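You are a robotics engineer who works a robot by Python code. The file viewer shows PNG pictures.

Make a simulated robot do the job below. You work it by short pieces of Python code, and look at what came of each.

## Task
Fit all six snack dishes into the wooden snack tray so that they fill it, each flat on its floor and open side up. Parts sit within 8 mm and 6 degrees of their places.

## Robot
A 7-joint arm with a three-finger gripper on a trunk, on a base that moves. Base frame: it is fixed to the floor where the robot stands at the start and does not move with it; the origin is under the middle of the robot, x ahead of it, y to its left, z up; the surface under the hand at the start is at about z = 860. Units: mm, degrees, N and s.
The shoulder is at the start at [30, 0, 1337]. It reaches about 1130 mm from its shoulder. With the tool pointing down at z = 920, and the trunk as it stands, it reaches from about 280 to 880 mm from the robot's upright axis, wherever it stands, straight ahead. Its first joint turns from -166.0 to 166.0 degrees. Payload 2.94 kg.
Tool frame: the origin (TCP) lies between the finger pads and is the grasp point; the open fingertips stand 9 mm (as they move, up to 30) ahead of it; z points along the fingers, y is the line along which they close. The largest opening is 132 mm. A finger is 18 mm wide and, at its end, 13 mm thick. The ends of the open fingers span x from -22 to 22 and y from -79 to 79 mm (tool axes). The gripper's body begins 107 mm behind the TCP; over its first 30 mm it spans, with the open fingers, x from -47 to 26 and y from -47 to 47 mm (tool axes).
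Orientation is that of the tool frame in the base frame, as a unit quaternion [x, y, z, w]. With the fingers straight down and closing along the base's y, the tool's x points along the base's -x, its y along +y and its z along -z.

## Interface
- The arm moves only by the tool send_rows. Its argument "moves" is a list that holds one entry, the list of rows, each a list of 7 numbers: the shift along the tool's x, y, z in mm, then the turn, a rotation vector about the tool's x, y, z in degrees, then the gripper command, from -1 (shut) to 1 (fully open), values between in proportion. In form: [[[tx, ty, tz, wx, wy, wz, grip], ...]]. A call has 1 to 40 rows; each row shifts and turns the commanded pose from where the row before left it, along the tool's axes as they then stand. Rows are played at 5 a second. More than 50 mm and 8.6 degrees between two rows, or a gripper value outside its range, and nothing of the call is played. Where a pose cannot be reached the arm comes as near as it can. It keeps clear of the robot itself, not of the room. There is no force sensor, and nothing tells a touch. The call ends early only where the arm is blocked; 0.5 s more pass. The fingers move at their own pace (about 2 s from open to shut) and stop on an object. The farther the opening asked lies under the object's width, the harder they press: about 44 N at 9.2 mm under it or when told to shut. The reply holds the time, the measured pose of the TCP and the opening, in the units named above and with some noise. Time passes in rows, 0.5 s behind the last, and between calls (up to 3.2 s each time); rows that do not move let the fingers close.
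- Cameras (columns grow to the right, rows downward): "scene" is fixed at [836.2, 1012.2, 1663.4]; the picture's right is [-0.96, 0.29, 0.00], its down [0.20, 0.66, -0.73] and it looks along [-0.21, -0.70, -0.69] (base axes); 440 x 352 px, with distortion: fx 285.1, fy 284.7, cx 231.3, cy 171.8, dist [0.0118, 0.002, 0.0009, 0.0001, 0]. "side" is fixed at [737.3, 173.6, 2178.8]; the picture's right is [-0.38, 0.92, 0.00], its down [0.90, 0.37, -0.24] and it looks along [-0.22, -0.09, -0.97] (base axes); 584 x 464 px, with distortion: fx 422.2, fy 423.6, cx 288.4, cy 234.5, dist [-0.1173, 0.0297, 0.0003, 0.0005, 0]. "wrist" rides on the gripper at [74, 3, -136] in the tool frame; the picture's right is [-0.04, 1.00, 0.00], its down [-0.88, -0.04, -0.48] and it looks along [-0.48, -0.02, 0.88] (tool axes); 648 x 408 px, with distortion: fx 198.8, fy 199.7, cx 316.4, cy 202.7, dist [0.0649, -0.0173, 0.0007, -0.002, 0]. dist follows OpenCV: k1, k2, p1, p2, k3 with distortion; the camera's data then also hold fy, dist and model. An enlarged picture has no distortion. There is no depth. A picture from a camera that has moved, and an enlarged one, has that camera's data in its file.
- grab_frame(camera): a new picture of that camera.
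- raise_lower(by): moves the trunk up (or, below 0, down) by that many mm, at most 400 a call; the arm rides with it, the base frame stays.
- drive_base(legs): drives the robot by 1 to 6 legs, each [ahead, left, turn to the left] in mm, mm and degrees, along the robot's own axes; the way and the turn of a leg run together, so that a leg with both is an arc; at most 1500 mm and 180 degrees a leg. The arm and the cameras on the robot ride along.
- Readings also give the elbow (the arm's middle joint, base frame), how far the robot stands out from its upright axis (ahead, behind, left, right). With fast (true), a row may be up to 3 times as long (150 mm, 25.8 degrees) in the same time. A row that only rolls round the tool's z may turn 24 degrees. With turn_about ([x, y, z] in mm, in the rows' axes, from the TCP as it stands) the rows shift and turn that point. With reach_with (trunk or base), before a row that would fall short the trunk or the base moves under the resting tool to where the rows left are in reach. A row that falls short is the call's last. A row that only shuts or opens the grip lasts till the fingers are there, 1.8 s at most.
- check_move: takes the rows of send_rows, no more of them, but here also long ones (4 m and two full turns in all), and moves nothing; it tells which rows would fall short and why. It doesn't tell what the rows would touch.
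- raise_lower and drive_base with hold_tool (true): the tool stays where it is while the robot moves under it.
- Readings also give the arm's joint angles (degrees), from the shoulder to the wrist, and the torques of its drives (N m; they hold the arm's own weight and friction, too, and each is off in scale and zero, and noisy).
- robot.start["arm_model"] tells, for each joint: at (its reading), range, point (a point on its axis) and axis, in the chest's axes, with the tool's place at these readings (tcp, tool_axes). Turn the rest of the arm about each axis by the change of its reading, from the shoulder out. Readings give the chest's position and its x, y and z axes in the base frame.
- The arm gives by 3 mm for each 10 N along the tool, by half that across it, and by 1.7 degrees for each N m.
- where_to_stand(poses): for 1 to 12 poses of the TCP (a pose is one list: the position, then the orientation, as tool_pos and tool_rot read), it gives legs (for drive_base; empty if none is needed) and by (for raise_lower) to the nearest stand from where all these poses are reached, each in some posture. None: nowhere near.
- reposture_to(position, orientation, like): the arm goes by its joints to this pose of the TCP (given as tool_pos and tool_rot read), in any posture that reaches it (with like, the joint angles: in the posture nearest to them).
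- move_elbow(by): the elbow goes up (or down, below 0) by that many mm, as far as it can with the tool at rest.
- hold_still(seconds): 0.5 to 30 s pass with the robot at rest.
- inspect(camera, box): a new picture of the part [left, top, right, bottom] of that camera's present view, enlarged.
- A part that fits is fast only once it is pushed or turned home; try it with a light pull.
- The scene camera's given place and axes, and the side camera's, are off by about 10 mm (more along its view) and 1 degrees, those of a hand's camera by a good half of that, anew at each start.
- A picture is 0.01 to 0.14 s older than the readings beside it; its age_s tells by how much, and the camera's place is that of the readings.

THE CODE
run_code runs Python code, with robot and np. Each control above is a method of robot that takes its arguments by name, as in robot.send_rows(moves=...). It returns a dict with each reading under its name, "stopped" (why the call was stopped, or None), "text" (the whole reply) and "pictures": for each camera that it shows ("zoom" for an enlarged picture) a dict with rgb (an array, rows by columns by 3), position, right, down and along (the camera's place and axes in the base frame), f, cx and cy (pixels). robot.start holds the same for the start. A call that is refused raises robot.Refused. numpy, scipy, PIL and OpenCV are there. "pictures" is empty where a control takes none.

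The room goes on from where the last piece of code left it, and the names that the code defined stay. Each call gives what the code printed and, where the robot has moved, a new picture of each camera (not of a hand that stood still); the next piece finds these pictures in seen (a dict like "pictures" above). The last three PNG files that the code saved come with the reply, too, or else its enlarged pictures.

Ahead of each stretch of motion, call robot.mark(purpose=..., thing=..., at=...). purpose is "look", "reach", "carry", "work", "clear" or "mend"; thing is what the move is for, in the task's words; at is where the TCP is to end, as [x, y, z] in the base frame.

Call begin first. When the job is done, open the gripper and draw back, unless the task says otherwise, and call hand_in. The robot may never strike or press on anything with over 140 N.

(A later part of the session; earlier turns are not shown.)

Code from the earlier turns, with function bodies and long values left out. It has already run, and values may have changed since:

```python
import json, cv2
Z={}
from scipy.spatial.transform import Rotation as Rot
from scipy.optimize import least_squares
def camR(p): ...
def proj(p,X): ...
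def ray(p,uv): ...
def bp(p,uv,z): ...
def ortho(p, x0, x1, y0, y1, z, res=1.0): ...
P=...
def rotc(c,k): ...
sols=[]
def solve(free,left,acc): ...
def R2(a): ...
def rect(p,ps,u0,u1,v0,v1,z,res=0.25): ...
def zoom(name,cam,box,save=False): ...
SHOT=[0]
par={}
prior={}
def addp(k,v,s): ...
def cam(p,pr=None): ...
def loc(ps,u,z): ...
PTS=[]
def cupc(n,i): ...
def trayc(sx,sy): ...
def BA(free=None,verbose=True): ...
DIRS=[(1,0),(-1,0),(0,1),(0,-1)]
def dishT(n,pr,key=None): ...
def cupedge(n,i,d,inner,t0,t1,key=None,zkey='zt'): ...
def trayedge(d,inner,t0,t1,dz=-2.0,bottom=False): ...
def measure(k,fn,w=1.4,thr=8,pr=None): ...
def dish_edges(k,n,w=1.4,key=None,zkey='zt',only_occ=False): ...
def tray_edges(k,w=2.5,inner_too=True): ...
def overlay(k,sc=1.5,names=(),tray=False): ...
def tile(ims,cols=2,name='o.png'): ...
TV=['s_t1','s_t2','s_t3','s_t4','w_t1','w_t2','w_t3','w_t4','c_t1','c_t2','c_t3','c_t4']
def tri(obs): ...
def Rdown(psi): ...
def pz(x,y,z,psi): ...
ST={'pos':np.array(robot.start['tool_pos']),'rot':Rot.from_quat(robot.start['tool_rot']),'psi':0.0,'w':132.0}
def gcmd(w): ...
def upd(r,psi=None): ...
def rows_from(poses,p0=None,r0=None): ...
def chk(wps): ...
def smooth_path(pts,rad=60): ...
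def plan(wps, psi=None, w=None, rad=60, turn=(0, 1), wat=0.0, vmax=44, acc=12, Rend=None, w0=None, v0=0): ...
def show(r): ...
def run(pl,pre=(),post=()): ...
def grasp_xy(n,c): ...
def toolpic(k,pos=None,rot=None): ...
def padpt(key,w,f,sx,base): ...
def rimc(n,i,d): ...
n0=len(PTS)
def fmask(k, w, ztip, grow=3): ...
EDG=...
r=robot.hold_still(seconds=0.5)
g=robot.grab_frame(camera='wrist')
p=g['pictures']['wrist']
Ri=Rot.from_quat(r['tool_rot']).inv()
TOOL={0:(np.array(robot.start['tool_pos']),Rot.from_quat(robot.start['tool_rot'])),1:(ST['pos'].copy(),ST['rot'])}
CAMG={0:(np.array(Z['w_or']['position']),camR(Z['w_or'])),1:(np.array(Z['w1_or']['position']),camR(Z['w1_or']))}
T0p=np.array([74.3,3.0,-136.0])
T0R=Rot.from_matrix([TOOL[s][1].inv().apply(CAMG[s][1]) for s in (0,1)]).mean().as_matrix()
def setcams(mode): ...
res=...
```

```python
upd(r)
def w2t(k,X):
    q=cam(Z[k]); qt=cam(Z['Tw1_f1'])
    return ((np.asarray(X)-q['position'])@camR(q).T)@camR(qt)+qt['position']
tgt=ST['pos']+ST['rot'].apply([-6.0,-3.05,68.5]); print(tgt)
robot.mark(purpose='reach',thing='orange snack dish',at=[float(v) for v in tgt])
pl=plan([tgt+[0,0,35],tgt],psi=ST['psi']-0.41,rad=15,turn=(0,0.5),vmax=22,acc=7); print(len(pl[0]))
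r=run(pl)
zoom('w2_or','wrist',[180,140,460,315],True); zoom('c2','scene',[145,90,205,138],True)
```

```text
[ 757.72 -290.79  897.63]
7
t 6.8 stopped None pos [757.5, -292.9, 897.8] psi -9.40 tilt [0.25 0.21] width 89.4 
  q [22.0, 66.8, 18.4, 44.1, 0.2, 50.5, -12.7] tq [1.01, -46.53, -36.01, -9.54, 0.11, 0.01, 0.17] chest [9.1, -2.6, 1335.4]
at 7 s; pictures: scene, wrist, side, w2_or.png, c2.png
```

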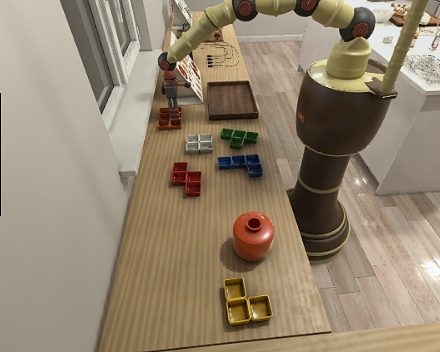

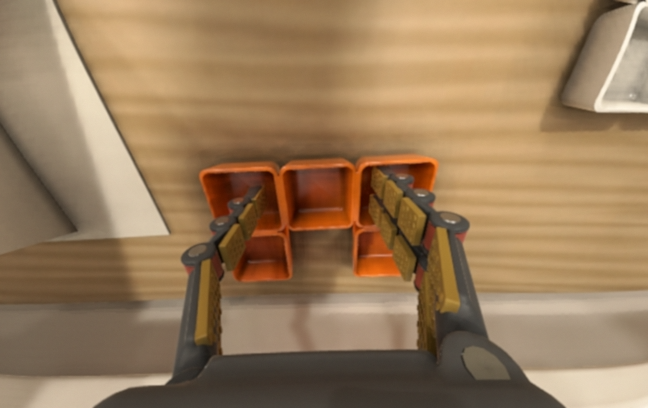

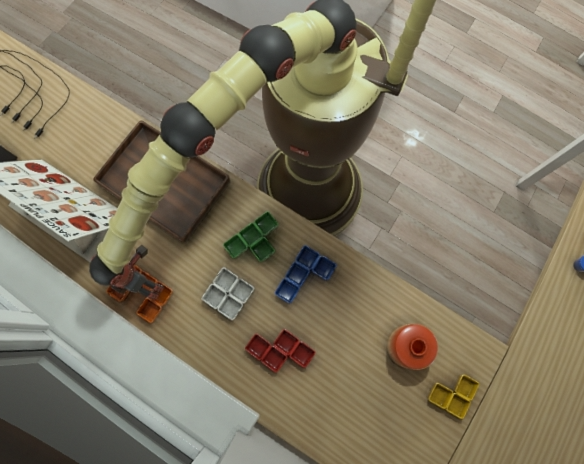

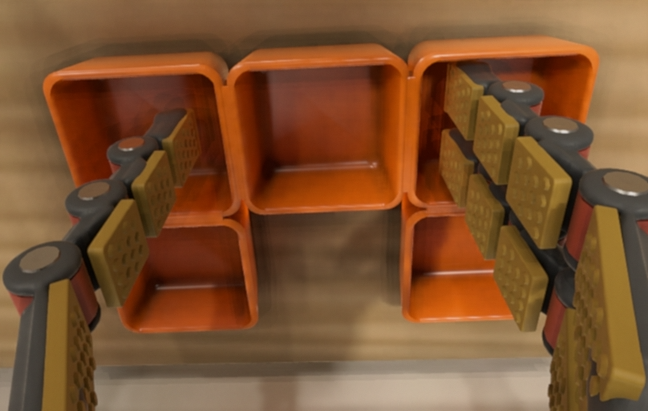

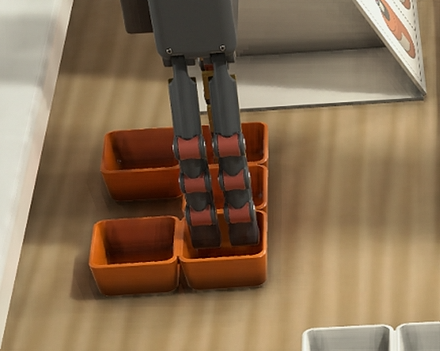

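```python
LOG=[((753.85,-289.7,965),(752.0,-286.7,966.1)),((757.72,-290.79,897.63),(757.5,-292.9,897.8))]
def regshot(k):
    s=Z[k]['shot']; TOOL[s]=(ST['pos'].copy(),ST['rot']); CAMG[s]=(np.array(Z[k]['position']),camR(Z[k]))
    if 'shot%d'%s not in par: addp('shot%d'%s,np.zeros(6),[.6,.6,.8,.12,.12,.12])
    print('cam in tool',TOOL[s][1].inv().apply(CAMG[s][0]-TOOL[s][0]),'rot',np.degrees(Rot.from_matrix(TOOL[s][1].inv().apply(CAMG[s][1]).T@T0R).as_rotvec()))
def tpic(k):
    p=dict(Z[k]); p['position']=T0p.copy(); p['right'],p['down'],p['along']=T0R; p['shot']=-1; Z['T'+k]=p; return 'T'+k
RF=Rot.from_quat([0,1,0,0])
def held_T(h):  # dish frame (z up, origin at rim height over cell (0,0)) -> tool frame
    return Rot.from_rotvec(np.radians([h[3],h[4],0]))*RF*Rot.from_euler('z',h[5],degrees=True)
def held_pts(h,c0,U):
    U=np.asarray(U,float); U=U if U.shape[-1]==3 else np.c_[U,np.zeros(len(U))]
    return held_T(h).apply(U-np.r_[np.array(c0)*par['cup'][0],0])+h[:3]
def fit_held(ks,n,c0,h0,w0=3.0,draw=True):
    # h: grasp point c0 (in cells) at rim height in the tool frame, two tilts, and the dish's yaw minus the hand's
    h=np.array(h0,float); tk=[tpic(k) for k in ks]
    for it,w in enumerate([w0,w0*0.6,1.2,1.0]):
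        E=[]
        for k in tk:
            q=cam(Z[k]); Rd=held_T(h)
            for i,c in enumerate(P[n]):
                for d in DIRS:
                    nb=(c[0]+d[0],c[1]+d[1]) in P[n]; t=np.array([-d[1],d[0]])
                    for inner in(0,1):
                        if nb and not inner: continue
                        for t0,t1 in((-21,-7),(-7,7),(7,21)):
                            m=np.array(c)*par['cup'][0]+np.array(d)*par['cup'][2 if inner else 1]; U=np.array([m+t*t0,m+t*t1])
                            A=held_pts(h,c0,U); v=Rd.inv().apply(q['position']-A.mean(0)); sl=(v[:2]@d)/v[2]
                            if not((sl>0.12) if inner else (sl<0.03)): continue
                            uv=measure(k,lambda pr:A,w)
                            if uv is not None: E.append((k,U,uv,q['position'],ray(q,uv)[0]))
        def f(x):
            o=[]
            for k,U,uv,C,d in E:
                A=held_pts(x,c0,U)-C; nn=np.cross(A[0],A[1]); o.append(nn@d/np.linalg.norm(nn)*np.linalg.norm(A.mean(0))/0.2)
            return np.r_[o,(x-np.array(h0))/[5,5,5,3,3,3]]
        res=least_squares(f,h,loss='cauchy',f_scale=1.5 if it>1 else 4); h=res.x
    sd=np.sqrt(np.diag(np.linalg.inv(res.jac.T@res.jac)))
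    print('held',n,h,'+-',sd,'n',len(E),'med',np.median(np.abs(res.fun[:-6]))*0.2)
    ims=[]
    for k in tk:
        q=cam(Z[k]); im=Z[k]['rgb'].copy()
        for i,c in enumerate(P[n]):
            for d in DIRS:
                t=np.array([-d[1],d[0]])
                for inner in(0,1):
                    m=np.array(c)*par['cup'][0]+np.array(d)*par['cup'][2 if inner else 1]; uv=proj(q,held_pts(h,c0,[m-21*t,m+21*t]))
                    cv2.line(im,tuple((uv[0]*16).astype(int)),tuple((uv[1]*16).astype(int)),(0,255,255),1,cv2.LINE_AA,4)
        for e in E:
            if e[0]==k: cv2.circle(im,tuple((e[2]*16).astype(int)),28,(255,0,255),-1,cv2.LINE_AA,4)
        ims.append(im)
    return h,ims
regshot('w2_or'); fmask('w2_or',89.6,25)
X=w2t('w2_or',loc(par['orange'],np.array([[0,1]])*par['cup'][0],par['zt'][0])); print('predicted',X)
h,ims=fit_held(['w2_or'],'orange',(0,1),[X[0,0],X[0,1],X[0,2],0,0,0]); tile(ims,1)
```

```text
cam in tool [  73.79    3.68 -136.27] rot [ 0.09 -0.   -0.01]
predicted [[-0.03  1.38 10.7 ]]
held orange [ 0.29  0.02 12.03  0.02 -0.3   0.11] +- [0.14 0.1  0.29 0.16 0.15 0.1 ] n 29 med 0.06359186272491942
at 7 s; pictures: o.png
```

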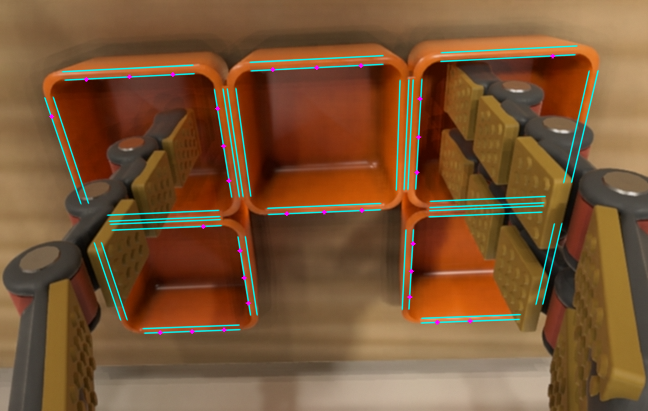

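```python
# keep the commanded pose as the reference from here on (it tracked the pictures better than the readings)
Rm=Rot.from_quat([0.077,0.997,-0.001,0.002]); pm=np.array([752.0,-286.7,966.1]); R1=Rdown(-9.19); p1=np.array([753.85,-289.7,965.0])
CMD={'pos':p1+R1.apply(Rm.inv().apply(tgt-pm)),'rot':R1*Rm.inv()*Rdown(pl[1])}
def yaw_of(R,ref):
    y=R.apply([0,1,0]); a=np.degrees(np.arctan2(-y[0],y[1])); return ref+(a-ref+180)%360-180
ST['pos'],ST['rot']=CMD['pos'],CMD['rot']; ST['psi']=yaw_of(ST['rot'],-9); print(ST['pos'],ST['psi'],np.degrees((ST['rot']*Rdown(ST['psi']).inv()).as_rotvec()))
CM={0:TOOL[0],1:(p1,R1),2:(ST['pos'].copy(),ST['rot'])}
def run(pl,pre=(),post=()):
    poses,psi,w=pl; poses=list(pre)+list(poses)+list(post)
    rows=rows_from(poses); assert len(rows)<=40,len(rows)
    r=robot.send_rows(moves=[rows]); SHOT[0]+=1
    ST['pos'],ST['rot'],ST['w']=poses[-1][0].copy(),poses[-1][1],poses[-1][2]; ST['psi']=yaw_of(ST['rot'],psi); ST['r']=r
    CM[SHOT[0]]=(ST['pos'].copy(),ST['rot']); TOOL[SHOT[0]]=(np.array(r['tool_pos']),Rot.from_quat(r['tool_rot']))
    print('t',r['t'],'stopped',r['stopped'],'cmd',ST['pos'],'psi %.2f'%ST['psi'],'read-cmd',np.array(r['tool_pos'])-ST['pos'],np.degrees((Rot.from_quat(r['tool_rot'])*ST['rot'].inv()).as_rotvec()),'width',r['width'],'\n  q',r['joint angles'],'tq',r['joint torques'],'chest',r['chest position'])
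    return r
def regshot(k):
    s=Z[k]['shot']; CAMG[s]=(np.array(Z[k]['position']),camR(Z[k]))
    if 'shot%d'%s not in par: addp('shot%d'%s,np.zeros(6),[1.2,1.2,1.2,.2,.2,.2])
    print('given cam - cmd cam',CAMG[s][0]-CM[s][0]-CM[s][1].apply(T0p),np.degrees(Rot.from_matrix(CAMG[s][1].T@CM[s][1].apply(T0R)).as_rotvec()))
def fmask(k,w,ztip,grow=2):
    p=Z[k]; pt=dict(p); pt['position']=T0p; pt['right'],pt['down'],pt['along']=T0R; pt['shot']=-1; q=cam(pt); m=np.zeros(p['rgb'].shape[:2],np.uint8)
    for x0,x1,sg in((-9,9,-1),(-22,22,1)):
        for (za,ya0,ya1),(zb,yb0,yb1) in (((0,0,13),(25,0,19)),((25,0,25),(70,3,32)),((70,3,32),(125,-w/2+15,-w/2+50))):
            B=np.array([[x+np.sign(x)*grow,sg*(w/2+y),ztip-z+(grow if z==0 else 0)] for x in(x0,x1) for z,ys in((za,(ya0-grow,ya1+grow)),(zb,(yb0-grow,yb1+grow))) for y in ys])
            uv=proj(q,B); cv2.fillConvexPoly(m,cv2.convexHull(np.clip(uv,-5000,5000).astype(np.int32)),1)
    p['mask']=m>0
def still(w,n=1): return [(ST['pos'].copy(),ST['rot'],w)]*n
robot.mark(purpose='carry',thing='orange snack dish',at=[508.,-500.,906.])
pl=plan([ST['pos']+[0,0,45]],w=60,w0=60,vmax=20,acc=8)
r=run(pl,pre=still(60,3))
zoom('w3_or','wrist',[180,140,460,315]); zoom('c3','scene',[145,85,205,133],True); regshot('w3_or'); fmask('w3_or',r['width'],28.5)
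h,ims=fit_held(['w3_or'],'orange',(0,1),h); tile(ims,1)
```

```text
[ 759.29 -293.67  896.5 ] -9.600397211734418 [0.13 0.22 0.  ]
t 9.9 stopped None cmd [ 759.29 -293.67  941.5 ] psi -9.60 read-cmd [-0.49  1.67  1.4 ] [ 0.22 -0.13  0.2 ] width 70.1 
  q [22.1, 61.7, 18.9, 47.3, 0.4, 51.6, -12.9] tq [0.41, -47.13, -37.9, -10.26, 0.11, 0.18, 0.12] chest [8.0, -2.4, 1334.9]
given cam - cmd cam [-0.93 -0.08  3.4 ] [ 0.04 -0.2   0.24]
held orange [ 0.47 -0.6  12.24 -0.3  -0.46  0.3 ] +- [0.12 0.28 0.23 0.4  0.21 0.18] n 21 med 0.05451727962941212
at 10 s; pictures: scene, wrist, side, c3.png, o.png
```

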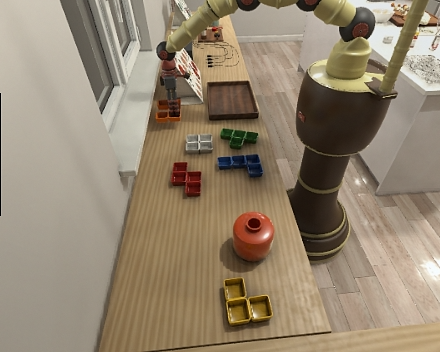

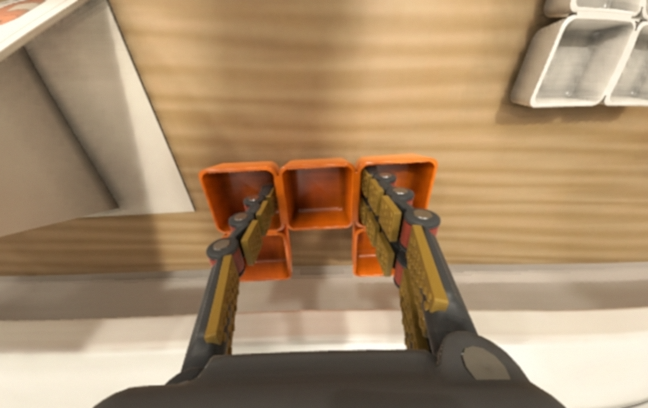

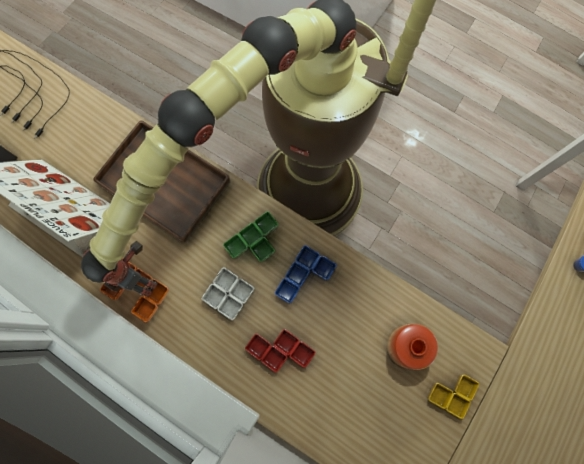

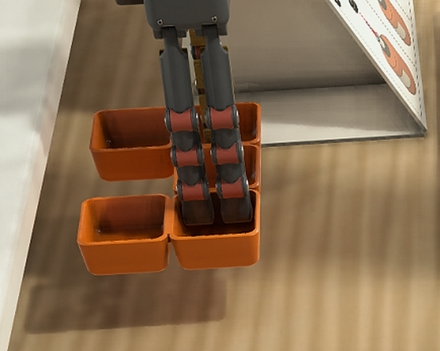

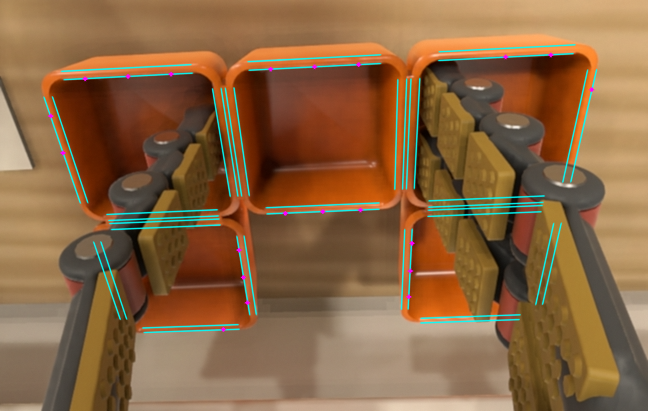

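```python
SOL=sols[1]
def target(n,c0,pr=None):
    # where the point c0 (cells) of dish n belongs: xy and the dish's yaw
    pr=pr or par; k,cc=SOL[n]; c=np.array(P[n],float); Rk=R2(90*k); off=(np.array(cc)-c@Rk.T).mean(0)
    u=(Rk@np.array(c0,float)+off-[1.5,2.5])*pr['cup'][0]
    return loc(pr['tray'],u,0.)[:2],pr['tray'][2]+90*k
xy,yw=target('orange',(0,1)); print(xy,yw)
def sign_dist(X):
    a=np.array([585,-418,860.]); up=np.array([733,-440,1133.])-a; Lu=np.linalg.norm(up); up/=Lu; al=np.array([-0.16,-0.987,0]); al-=up*(al@up); al/=np.linalg.norm(al)
    d=X-a; return np.linalg.norm(d-np.clip(d@up,0,Lu)[:,None]*up-np.clip(d@al,0,400)[:,None]*al,axis=1).min()
def body(n=None,c0=None,h=None):
    B=[[x,y,z] for x in(-50,30) for y in(-50,50) for z in(-107,-170,-260)]+[[x,y,z] for x in(60,95) for y in(-18,22) for z in(-120,-160)]+[[x,y,z] for x in(-22,22) for y in(-70,70) for z in(-60,0)]
    B=np.array(B,float)
    if n: B=np.vstack([B,held_pts(h,c0,[[c[0]*60+dx,c[1]*60+dy,dz] for c in P[n] for dx in(-30,0,30) for dy in(-30,0,30) for dz in(0,-27)])])
    return B
pl=plan([(640,-250,975),(490,-270,975),(455,-430,970),(xy[0],xy[1],952)],psi=yw-360-h[5],w=60,rad=[80,90,70],turn=(0.05,0.82))
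B=body('orange',(0,1),h); print(len(pl[0]),np.round([sign_dist(R.apply(B)+p) for p,R,w in pl[0]]))
print(robot.check_move(moves=[rows_from(pl[0])])['text'])
```

```text
[ 503.93 -502.65] 168.91450859841996
28 [ 90.  81.  76.  77.  71.  54.  38.  41.  61.  74.  82.  75.  60.  52.  61.  77.  84.  80.  72.  76.  85.  93. 101. 107.  90.  71.  58.  54.]
every row is in reach
at 10 s; pictures: scene, wrist, side
```

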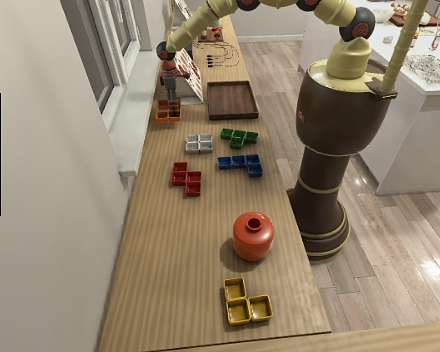

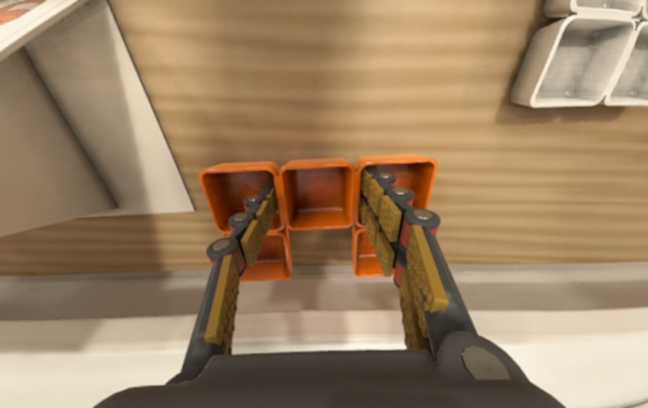

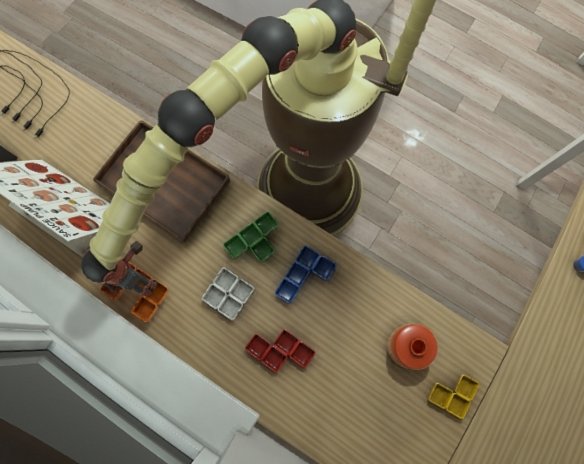

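```python
pl=plan([(640,-238,972),(490,-262,972),(458,-430,968),(xy[0],xy[1],952)],psi=yw-360-h[5],w=60,rad=[80,90,70],turn=(0.05,0.82))
r=run(pl)
zoom('w4_or','wrist',[180,140,460,315]); regshot('w4_or'); fmask('w4_or',r['width'],28.5)
h,ims=fit_held(['w4_or'],'orange',(0,1),h); tile(ims,1)
```

```text
t 16.0 stopped None cmd [ 503.93 -502.65  952.  ] psi -191.38 read-cmd [-2.53  1.35  0.4 ] [-0.35 -0.08  0.25] width 70.1 
  q [46.8, 44.7, 29.6, 65.9, -0.2, 39.2, 144.6] tq [0.37, -41.55, -34.51, -8.56, -0.01, -0.04, 0.28] chest [5.5, -5.4, 1336.5]
given cam - cmd cam [-2.77  2.46  2.7 ] [-0.26 -0.01  0.23]
held orange [ 0.36 -0.33 12.27  0.06 -0.45  0.13] +- [0.11 0.26 0.2  0.37 0.17 0.18] n 21 med 0.026680428410510288
at 16 s; pictures: scene, wrist, side, o.png
```

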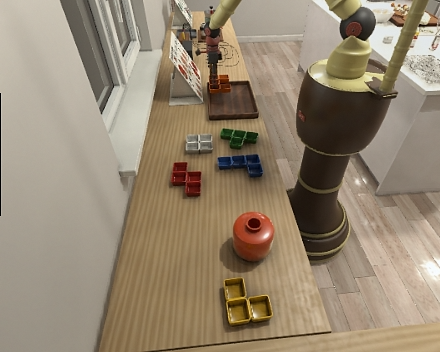

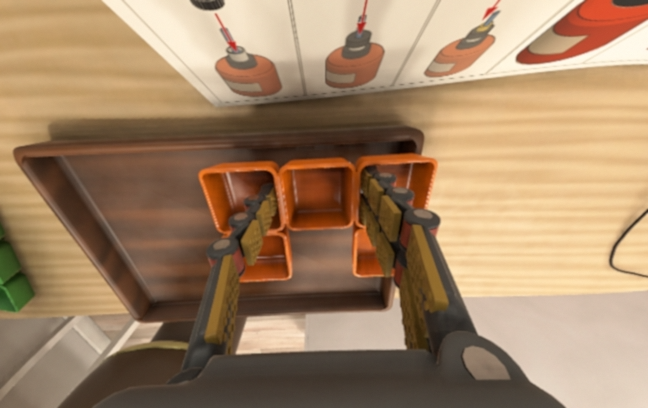

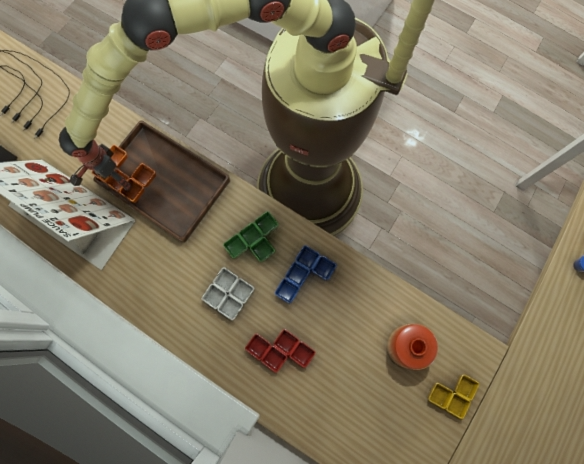

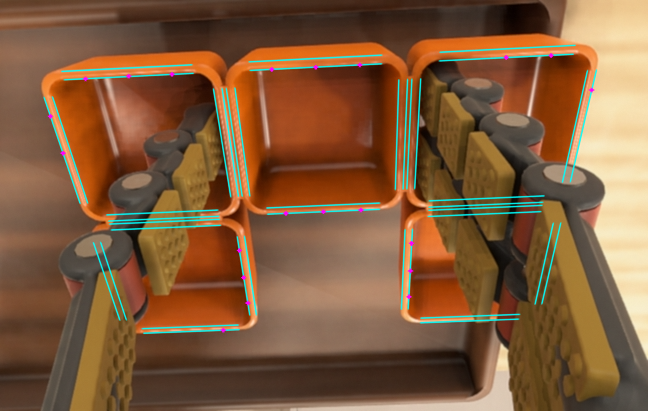

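```python
zoom('w4_t1','wrist',[300,105,450,200]); zoom('w4_t2','wrist',[5,115,185,230]); zoom('w4_t3','wrist',[70,235,220,330]); zoom('w4_t4','wrist',[270,240,410,328]); zoom('w4_t5','wrist',[160,105,310,200])
zoom('c4','scene',[198,62,262,122]); zoom('s4','side',[85,130,175,215])
addp('rho',[3.0],[1.5])
def trayedge(d,inner,t0,t1,C=None):
    d=np.array(d,float); t=np.array([-d[1],d[0]]); nv=np.array([1.,0])*(-1 if inner else 1)
    if C is not None:
        m=d*par['trayd'][0 if d[0] else 1]; v=C-loc(par['tray'],m,par['trayd'][3]); v=np.array([v[:2]@(R2(par['tray'][2])@d),v[2]]); v/=np.linalg.norm(v)
        nv=np.array([-v[1],v[0]]) if inner else np.array([v[1],-v[0]])
    def fn(pr):
        rho=pr['rho'][0]; h=pr['trayd'][0 if d[0] else 1]-((pr['trayd'][2]-rho) if inner else rho); m=d*(h+rho*nv[0])
        return loc(pr['tray'],np.array([m+t*t0,m+t*t1]),pr['trayd'][3]-rho+rho*nv[1])
    return fn
def tray_edges(k,w=2.5,inner_too=True,step=30):
    out=[]; q=cam(Z[k])
    for d in DIRS:
        Lh=(par['trayd'][1] if d[0] else par['trayd'][0])-16
        ts=np.linspace(-Lh,Lh,int(2*Lh/step)+1); nw=R2(par['tray'][2])@np.array(d,float)
        for t0,t1 in zip(ts[:-1],ts[1:]):
            for inner in ((0,1) if inner_too else (0,)):
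                fn=trayedge(d,inner,t0,t1,q['position']); v=q['position']-fn(par).mean(0); sl=(v[:2]@nw)/v[2]
                occ=(sl>0.08) if inner else (sl<-0.02)
                if not occ: continue
                m=measure(k,fn,w,thr=4)
                if m is not None: out.append((k,fn,m,0.4))
    return out
def tcam(k):
    pt=dict(Z[k]); pt['position']=T0p; pt['right'],pt['down'],pt['along']=T0R; pt['shot']=-1; return cam(pt)
def dmask(k,n,c0,h,w,ztip):
    fmask(k,w,ztip); q=tcam(k); m=Z[k]['mask'].astype(np.uint8)
    for c in P[n]:
        uv=proj(q,held_pts(h,c0,[[c[0]*60+dx*s,c[1]*60+dy*s,dz] for dx in(-1,1) for dy in(-1,1) for dz,s in((0.5,30),(-27,27.5))]))
        cv2.fillConvexPoly(m,cv2.convexHull(np.clip(uv,-5000,5000).astype(np.int32)),1)
    Z[k]['mask']=m>0
W4=['w4_t1','w4_t2','w4_t3','w4_t4','w4_t5']
for k in W4: dmask(k,'orange',(0,1),h,70,28.5)
tile([overlay(k,1,tray=True) for k in W4]+[Z['c4']['rgb']])
```

```text
at 16 s; pictures: o.png
```

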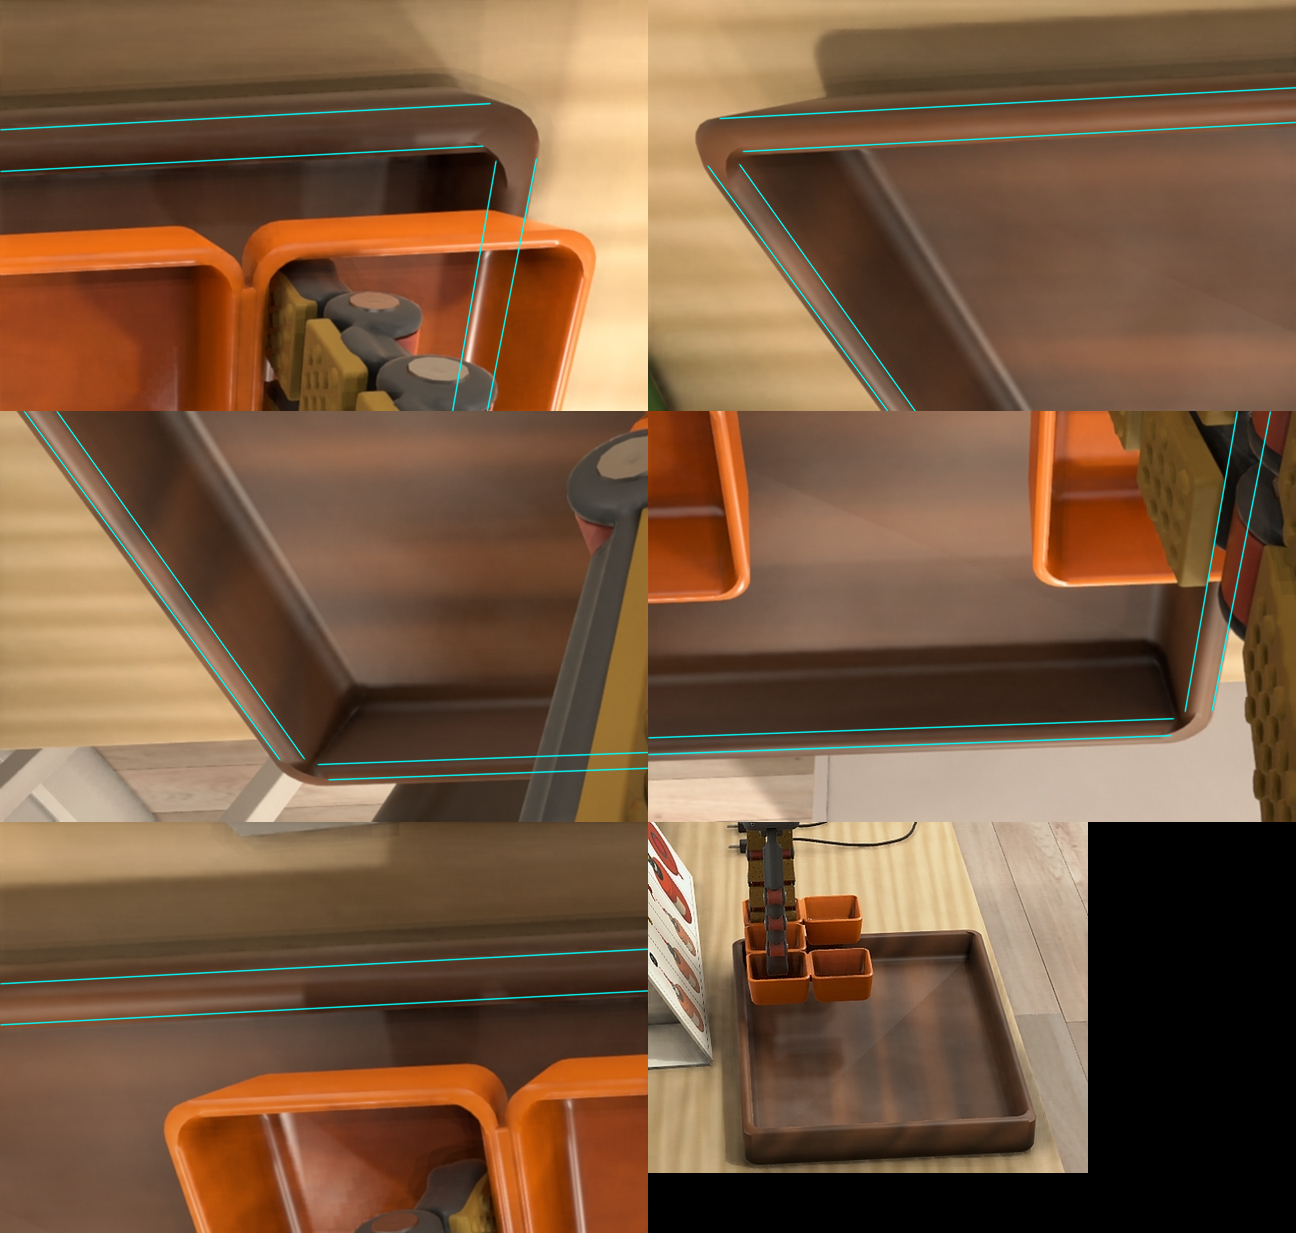

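```python
def setcams(mode):
    for k,p in Z.items():
        if p['cam']!='wrist': continue
        s=p['shot']
        if s==-1: pos,R=T0p,T0R
        elif s not in CAMG: continue
        elif mode=='A': pos,R=CAMG[s]
        elif mode=='B': pos,R=TOOL[s][0]+TOOL[s][1].apply(T0p),TOOL[s][1].apply(T0R)
        elif mode=='C': pos,R=CM[s][0]+CM[s][1].apply(T0p),CM[s][1].apply(T0R)
        p['position']=pos.copy(); p['right'],p['down'],p['along']=R
for s in (0,1): prior['shot%d'%s]=(np.zeros(6),np.array([1.2,1.2,1.2,.2,.2,.2]))
fmask('w2_or',89.6,25)
setcams('C')
PTS[:]=[p for p in PTS if p[0][0]=='T' or p[0]=='c_mid']
DE=[e for e in EDG if e[0] not in TV]
for it in range(3):
    EDG[:]=DE+dish_edges('w2_or','orange',[3,1.5,1.2][it],only_occ=True)
    for k in TV+W4: EDG+=tray_edges(k,[3.5,2,1.5][it])
    res=BA(verbose=False)
for mode in 'ABC':
    setcams(mode); res=BA(verbose=False); print(mode,res.cost,{k:par[k] for k in('wrist','zt','cup','tray','trayd','rho','shot0','shot1','shot2','shot4')})
tile([overlay(k,1,tray=True) for k in W4[:4]])
```

```text
rms pts 0.8019793504249771 edges 0.9477509249910888 547
rms pts 0.8024767445268775 edges 0.8456728486930177 551
rms pts 0.8034655513229355 edges 0.8271167538520245 551
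rms pts 0.789091089290459 edges 0.8246278256403617 551
A 136.43521242688703 {'wrist': array([-1.15, -2.09,  2.88,  0.21, -0.22,  0.28]), 'zt': array([887.29]), 'cup': array([59.97, 29.28, 26.49]), 'tray': array([ 432.49, -397.42,  -11.16]), 'trayd': array([129.99, 190.25,   9.5 , 895.79]), 'rho': array([4.15]), 'shot0': array([ 0.11, -0.15,  0.29,  0.01, -0.07, -0.01]), 'shot1': array([-1.11, -0.75,  0.38, -0.01,  0.03, -0.01]), 'shot2': array([ 0.26,  0.27, -0.62, -0.02,  0.02, -0.02]), 'shot4': array([ 0.09, -0.29,  0.61,  0.09,  0.  ,  0.02])}
rms pts 0.7903524406294711 edges 0.8228862523527399 551
B 136.5691068192771 {'wrist': array([-1.17, -2.1 ,  2.99,  0.2 , -0.22,  0.27]), 'zt': array([886.26]), 'cup': array([59.91, 29.25, 26.46]), 'tray': array([ 432.53, -397.68,  -11.16]), 'trayd': array([129.97, 190.13,   9.58, 894.66]), 'rho': array([4.02]), 'shot0': array([-0.07, -0.83,  1.02,  0.03, -0.02, -0.04]), 'shot1': array([-1.25,  0.05, -0.87, -0.01, -0.  ,  0.04]), 'shot2': array([ 0.3 ,  0.14,  0.02, -0.  ,  0.02, -0.03]), 'shot4': array([-0.07,  0.2 , -0.11, -0.01, -0.05,  0.  ])}
rms pts 0.8034668750357981 edges 0.8271124141050193 551
C 139.35704237181847 {'wrist': array([-1.19, -2.03,  3.98,  0.19, -0.19,  0.22]), 'zt': array([884.2]), 'cup': array([60.04, 29.31, 26.52]), 'tray': array([ 434.12, -398.4 ,  -11.27]), 'trayd': array([130.27, 190.57,   9.61, 892.66]), 'rho': array([4.12]), 'shot0': array([-0.28, -0.6 ,  1.49,  0.04, -0.11,  0.11]), 'shot1': array([ 0.21, -0.27, -1.05, -0.16,  0.02, -0.17]), 'shot2': array([ 0.13,  0.32, -0.17, -0.02,  0.01, -0.03]), 'shot4': array([0.4 , 0.39, 0.54, 0.1 , 0.14, 0.04])}
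at 16 s; pictures: o.png
```

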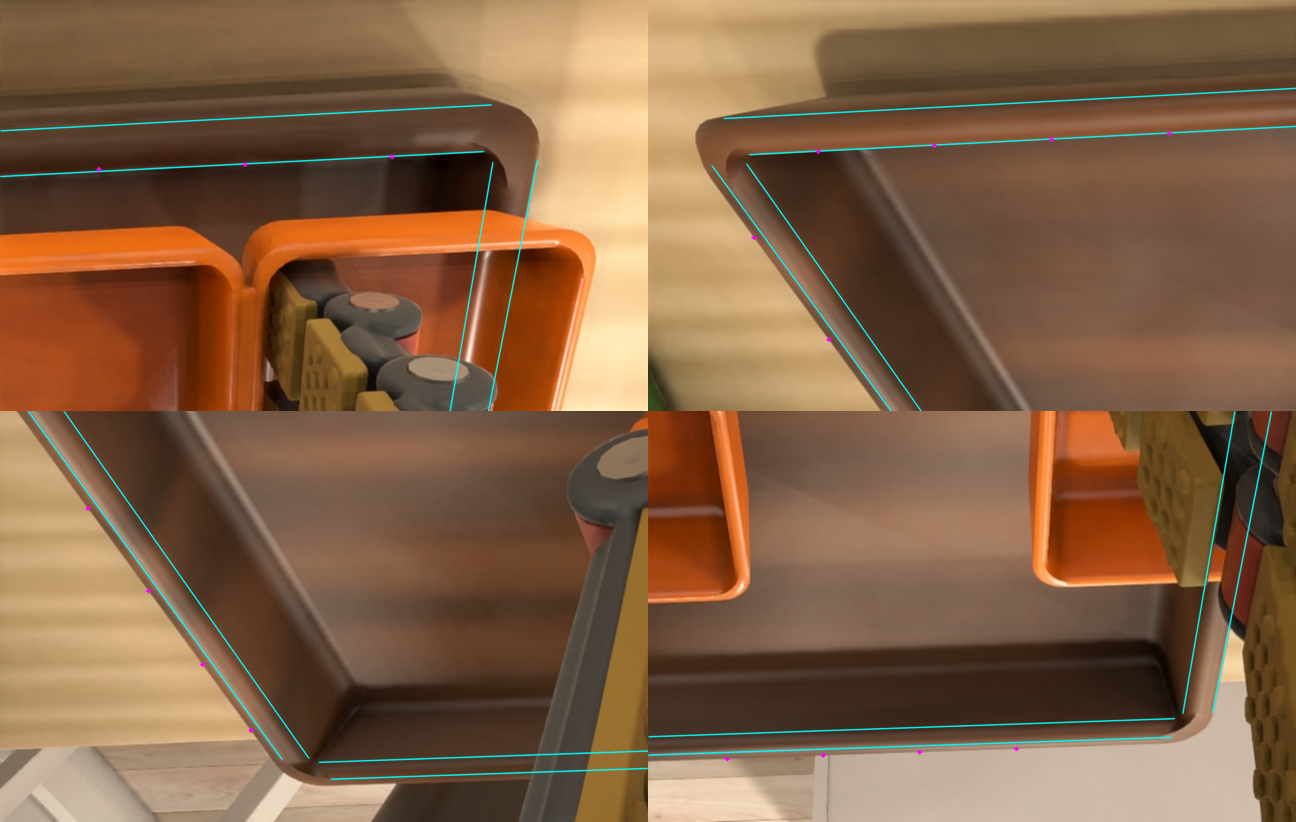

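```python
def setcams(mode='M'):
    for k,p in Z.items():
        if p['cam']!='wrist': continue
        s=p['shot']
        if s==-1: pos,R=T0p,T0R
        elif s not in CAMG: continue
        else:
            L=[CAMG[s],(TOOL[s][0]+TOOL[s][1].apply(T0p),TOOL[s][1].apply(T0R)),(CM[s][0]+CM[s][1].apply(T0p),CM[s][1].apply(T0R))]
            pos=np.mean([l[0] for l in L],0); R=Rot.from_matrix([l[1] for l in L]).mean().as_matrix()
        p['position']=pos.copy(); p['right'],p['down'],p['along']=R
setcams(); res=BA()
def wallz(k,uv,axis,val,ps=None):
    ps=par['tray'] if ps is None else ps; q=cam(Z[k]); d=ray(q,uv)[0]; o=np.r_[(q['position'][:2]-ps[:2])@R2(ps[2]),q['position'][2]]; d=np.r_[d[:2]@R2(ps[2]),d[2]]
    return o+d*(val-o[axis])/d[axis]
print('floor/wall', wallz('w4_t4',(252,250),0,-120.5),wallz('w4_t4',(252,237),0,-118),wallz('w4_t3',(450,289),0,-120.5),wallz('w4_t3',(450,275),0,-118),wallz('w4_t2',(290,280),1,179.5),wallz('w_t4',(350,278),0,119.5))
print('tray bottom',wallz('c_t3',(100,276),1,189))
print('cup bottom',wallz('c_or',(140,303),1,120+26,par['orange']),wallz('c_wh',(150,277),1,60+26,par['white']))
print('foot',tri([('s_or',(82,108)),('c_or',(191,55))]))
zoom('c4b','scene',[205,72,235,98])
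def t2w(k,X):
    q=cam(Z[k]); qt=tcam(k)
    return ((np.asarray(X)-qt['position'])@camR(qt).T)@camR(q)+q['position']
h,ims=fit_held(['w4_or','w4_t1','w4_t5','w4_t4'][:1],'orange',(0,1),h)
X=t2w('w4_or',held_pts(h,(0,1),np.array(P['orange'])*par['cup'][0])); print(X)
print([target('orange',c)[0] for c in P['orange']])
im=cv2.resize(Z['c4b']['rgb'],None,fx=2,fy=2,interpolation=cv2.INTER_CUBIC); q=cam(Z['c4b'])
for c in P['orange']:
    for hs,dz,col in((29.3,0,(0,255,255)),(26.3,-26,(255,0,255))):
        uv=(proj(q,t2w('w4_or',held_pts(h,(0,1),[[c[0]*60+a*hs,c[1]*60+b*hs,dz] for a,b in((1,1),(1,-1),(-1,-1),(-1,1))])))+.5)*2-.5
        cv2.polylines(im,[(uv*16).astype(np.int32)],True,col,1,cv2.LINE_AA,4)
tile([im],1)
```

```text
side [-1.28  6.73 12.59  0.07  0.29  0.22] +- [2.04 2.44 3.25 0.09 0.07 0.12]
scene [ -4.95 -12.78  -5.87   0.3   -0.28  -0.31] +- [3.12 2.07 3.82 0.04 0.1  0.1 ]
wrist [-1.18 -2.07  3.28  0.2  -0.21  0.25] +- [0.47 0.64 1.51 0.13 0.14 0.12]
zt [885.89] +- [1.7]
z0 [860.] +- [4.]
cup [59.98 29.28 26.49] +- [0.16 0.09 0.08]
tray [ 433.04 -397.83  -11.2 ] +- [0.78 0.82 0.13]
trayd [130.1  190.34   9.57 894.34] +- [0.58 0.64 0.69 1.83]
orange [ 748.43 -351.79   -9.33] +- [0.78 0.64 0.13]
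green [440.69 -19.33 -30.12] +- [1.08 1.16 0.17]
blue [492.69 141.16  -9.41] +- [1.32 1.43 0.15]
white [652.27 -64.88 -11.07] +- [0.96 0.91 0.15]
red [738.89 118.47 -13.72] +- [1.34 1.29 0.15]
yellow [668.76 666.79  -7.82] +- [2.38 2.66 0.16]
pad [ 8.81 24.13 12.88  0.47] +- [0.16 0.61 0.19 0.45]
tip90 [25.13  1.53] +- [1.16 0.34]
tip132 [8.83 1.3 ] +- [0.98 0.48]
shot0 [-0.08 -0.53  0.89  0.03 -0.07  0.02] +- [1.01 1.01 1.16 0.12 0.13 0.1 ]
shot1 [-0.69 -0.3  -0.5  -0.06  0.01 -0.05] +- [0.7  0.72 0.67 0.14 0.13 0.1 ]
shot2 [ 0.24  0.24 -0.24 -0.01  0.02 -0.03] +- [0.56 0.54 0.66 0.11 0.11 0.1 ]
shot3 [ 0.  0. -0.  0. -0.  0.] +- [1.2 1.2 1.2 0.2 0.2 0.2]
shot4 [0.15 0.09 0.35 0.06 0.03 0.02] +- [1.08 1.01 0.87 0.14 0.13 0.11]
rho [4.1] +- [1.54]
rms pts 0.7941163489074804 edges 0.8246094323482794 551
floor/wall [-120.5   -89.7   865.07] [-118.    -89.91  861.71] [-120.5   145.65  866.92] [-118.    147.19  862.81] [ 71.63 179.5  865.61] [119.5  -90.41 867.22]
tray bottom [-28.11 189.   860.32]
cup bottom [ 59.41 146.   860.01] [ 59.46  86.   860.6 ]
foot (array([ 776.18, -450.68,  860.61]), [0.2, 0.2])
held orange [ 0.33 -0.31 12.23  0.08 -0.45  0.12] +- [0.11 0.26 0.2  0.37 0.18 0.18] n 21 med 0.0285492360719935
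[[ 513.95 -442.84  940.27]
 [ 502.39 -501.69  940.43]
 [ 490.84 -560.55  940.59]
 [ 455.09 -431.28  940.6 ]
 [ 431.99 -548.99  940.92]]
[array([ 515.47, -444.72]), array([ 503.82, -503.56]), array([ 492.17, -562.39]), array([ 456.63, -433.07]), array([ 433.34, -550.75])]
at 16 s; pictures: o.png
```

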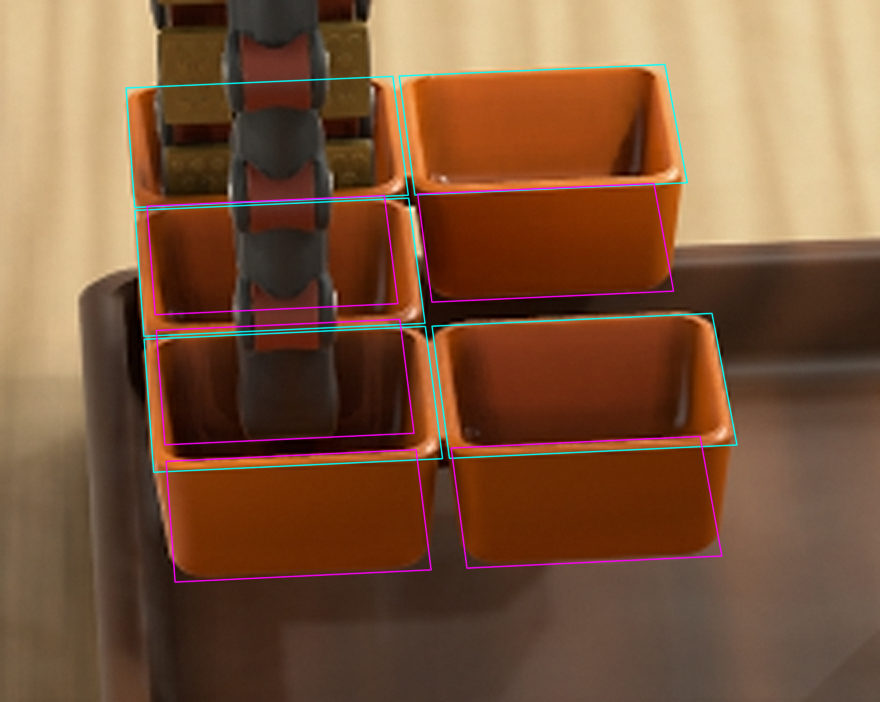

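```python
def place_pose(k,n,c0,h,zrim,bias=(0,0),dyaw=0):
    # commanded pose that brings the held dish to its cells, level, with its rim at zrim
    U=np.array(P[n])*par['cup'][0]; X=t2w(k,held_pts(h,c0,U)); b=R2(par['tray'][2])@np.array(bias,float)
    Y=np.array([np.r_[target(n,c)[0]+b,zrim] for c in P[n]]); Ym=Y.mean(0); Y=Rot.from_euler('z',dyaw,degrees=True).apply(Y-Ym)+Ym
    Rr,_=Rot.align_vectors(Y-Y.mean(0),X-X.mean(0)); tcp=t2w(k,np.zeros(3)); tcp2=Rr.apply(tcp-X.mean(0))+Y.mean(0)
    print('shift',tcp2-tcp,'turn',np.degrees(Rr.as_rotvec()))
    return ST['pos']+tcp2-tcp,Rr*ST['rot']
pp,Rp=place_pose('w4_or','orange',(0,1),h,891.3,bias=(0.2,-0.2))
robot.mark(purpose='carry',thing='orange snack dish',at=[float(v) for v in pp])
pl=plan([pp+[0,0,36],pp],psi=yaw_of(Rp,ST['psi']),Rend=Rp,rad=6,turn=(0,0.3),vmax=12,acc=4); print(len(pl[0]))
r=run(pl)
zoom('w5_or','wrist',[180,140,460,315]); regshot('w5_or'); fmask('w5_or',r['width'],28.5); setcams()
h5,ims=fit_held(['w5_or'],'orange',(0,1),h)
zoom('c5','scene',[200,72,250,112]); zoom('s5','side',[85,130,175,215])
tile(ims+[Z['c5']['rgb'],Z['s5']['rgb']],2)
```

```text
shift [  1.51  -2.11 -49.13] turn [ 0.09 -0.34 -0.09]
8
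t 18.1 stopped None cmd [ 505.44 -504.76  902.87] psi -191.47 read-cmd [-1.74  0.86  2.33] [-0.35  0.02  0.22] width 70.1 
  q [46.8, 50.0, 29.7, 62.6, 0.1, 37.1, 144.4] tq [1.08, -39.48, -30.57, -7.05, 0.16, -0.47, 0.12] chest [5.7, -3.9, 1336.0]
given cam - cmd cam [-2.05  1.49  5.73] [-0.21  0.21  0.19]
held orange [ 0.35 -0.3  12.18  0.06 -0.41  0.12] +- [0.11 0.26 0.2  0.37 0.17 0.18] n 21 med 0.025463583703916104
at 18 s; pictures: scene, wrist, side, o.png
```

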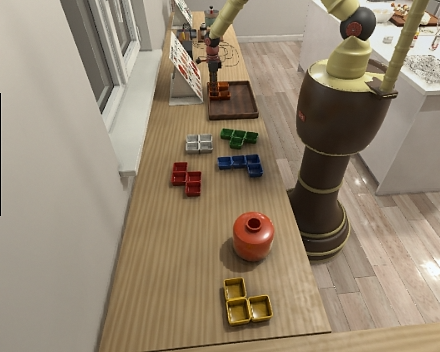

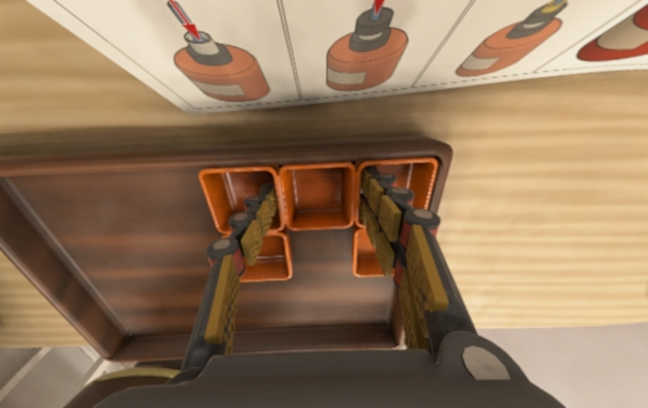

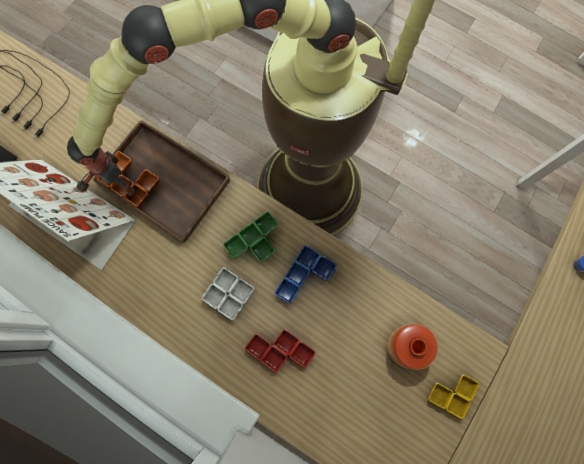

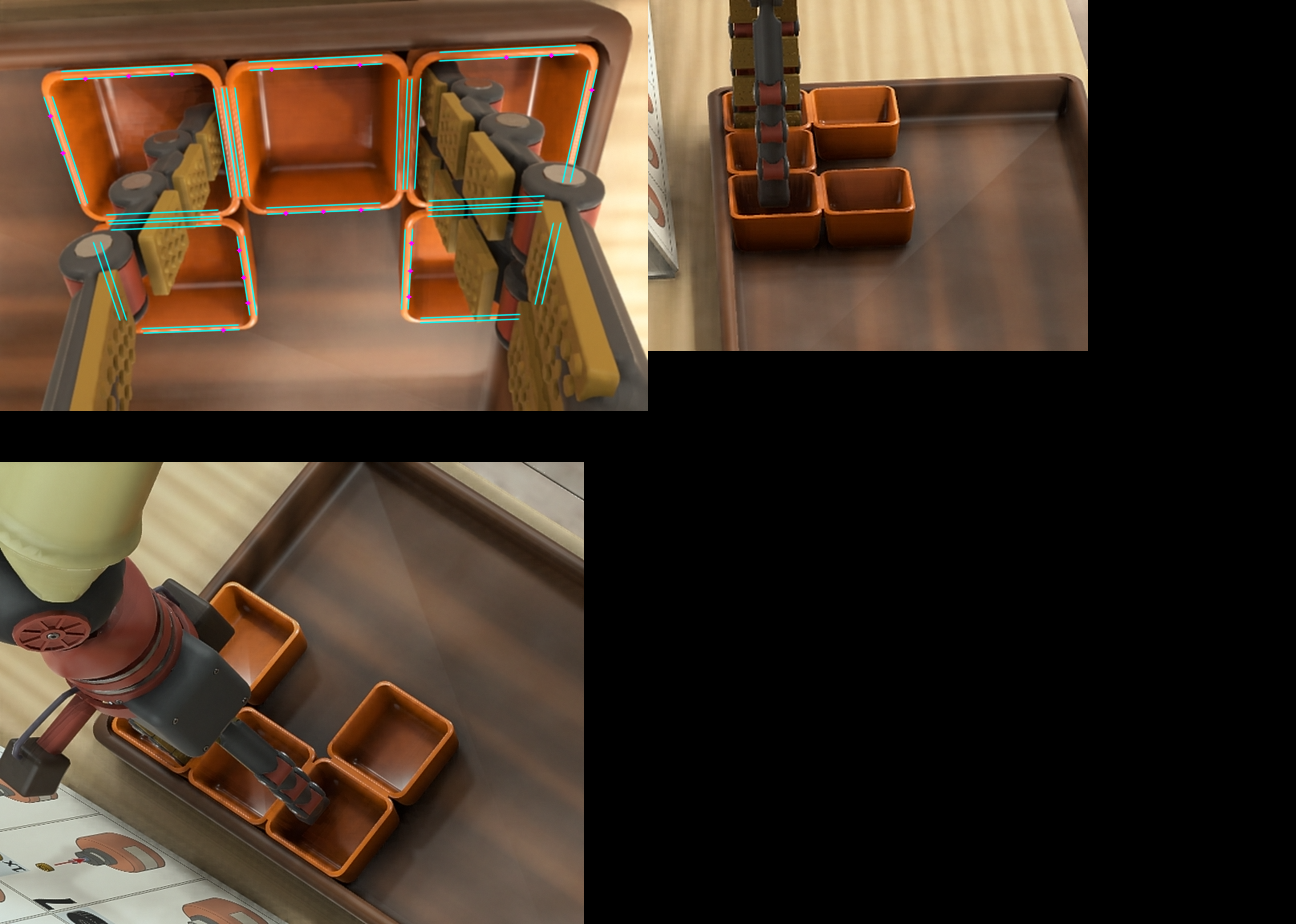

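```python
zoom('w5_t1','wrist',[310,120,470,222]); zoom('w5_t2','wrist',[0,135,200,262]); zoom('w5_t3','wrist',[20,255,200,370])
W5=['w5_t1','w5_t2','w5_t3']
for k in W5: dmask(k,'orange',(0,1),h5,70,28.5)
def placed0(n): xy,yw=target(n,(0,0)); return np.r_[xy,yw]
addp('orangeP',placed0('orange'),[5,5,3]); addp('ztP',893,10)
E0=list(EDG)
m=np.zeros((351,440),bool); m[:215,80:155]=True; Z['c5']['mask']=m
m=np.zeros((462,584),np.uint8); cv2.fillPoly(m,[np.array([(0,0),(180,100),(245,160),(255,250),(340,340),(310,375),(200,300),(100,270),(0,400)])],1); Z['s5']['mask']=m>0
for it in range(3):
    EDG[:]=E0
    for k in('w5_or','c5','s5'): EDG+=dish_edges(k,'orange',[2.5,1.5,1.2][it],'orangeP','ztP',only_occ=True)
    for k in W5: EDG+=tray_edges(k,[3,2,1.5][it])
    res=BA(free=['shot5','orangeP','ztP'],verbose=it==2)
def err(n,key=None):
    ps=par[key or n+'P']; c=np.mean(P[n],0); e=(loc(ps,c*par['cup'][0],0.)[:2]-target(n,c)[0])@R2(par['tray'][2]); 
    print(n,'off its place (tray axes)',e,'yaw',round((ps[2]-target(n,c)[1]+180)%360-180,2))
err('orange')
tile([overlay('w5_t1',1,[('orange','orangeP','ztP')],True),overlay('w5_t2',1,tray=True),overlay('c5',1.4,[('orange','orangeP','ztP')],True),overlay('s5',1.1,[('orange','orangeP','ztP')],True)])
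```

```text
rms pts 0.7941163489074804 edges 1.1021348422833768 604
rms pts 0.7941163489074804 edges 0.898555220163968 605
shot5 [-0.03  0.75 -1.32  0.32  0.26  0.51] +- [0.54 0.63 0.53 0.21 0.13 0.09]
orangeP [ 516.49 -445.8   168.78] +- [0.11 0.2  0.08]
ztP [894.31] +- [0.18]
rms pts 0.7941163489074804 edges 0.8232578083023478 603
orange off its place (tray axes) [ 1.19 -0.86] yaw -0.02
at 18 s; pictures: o.png
```

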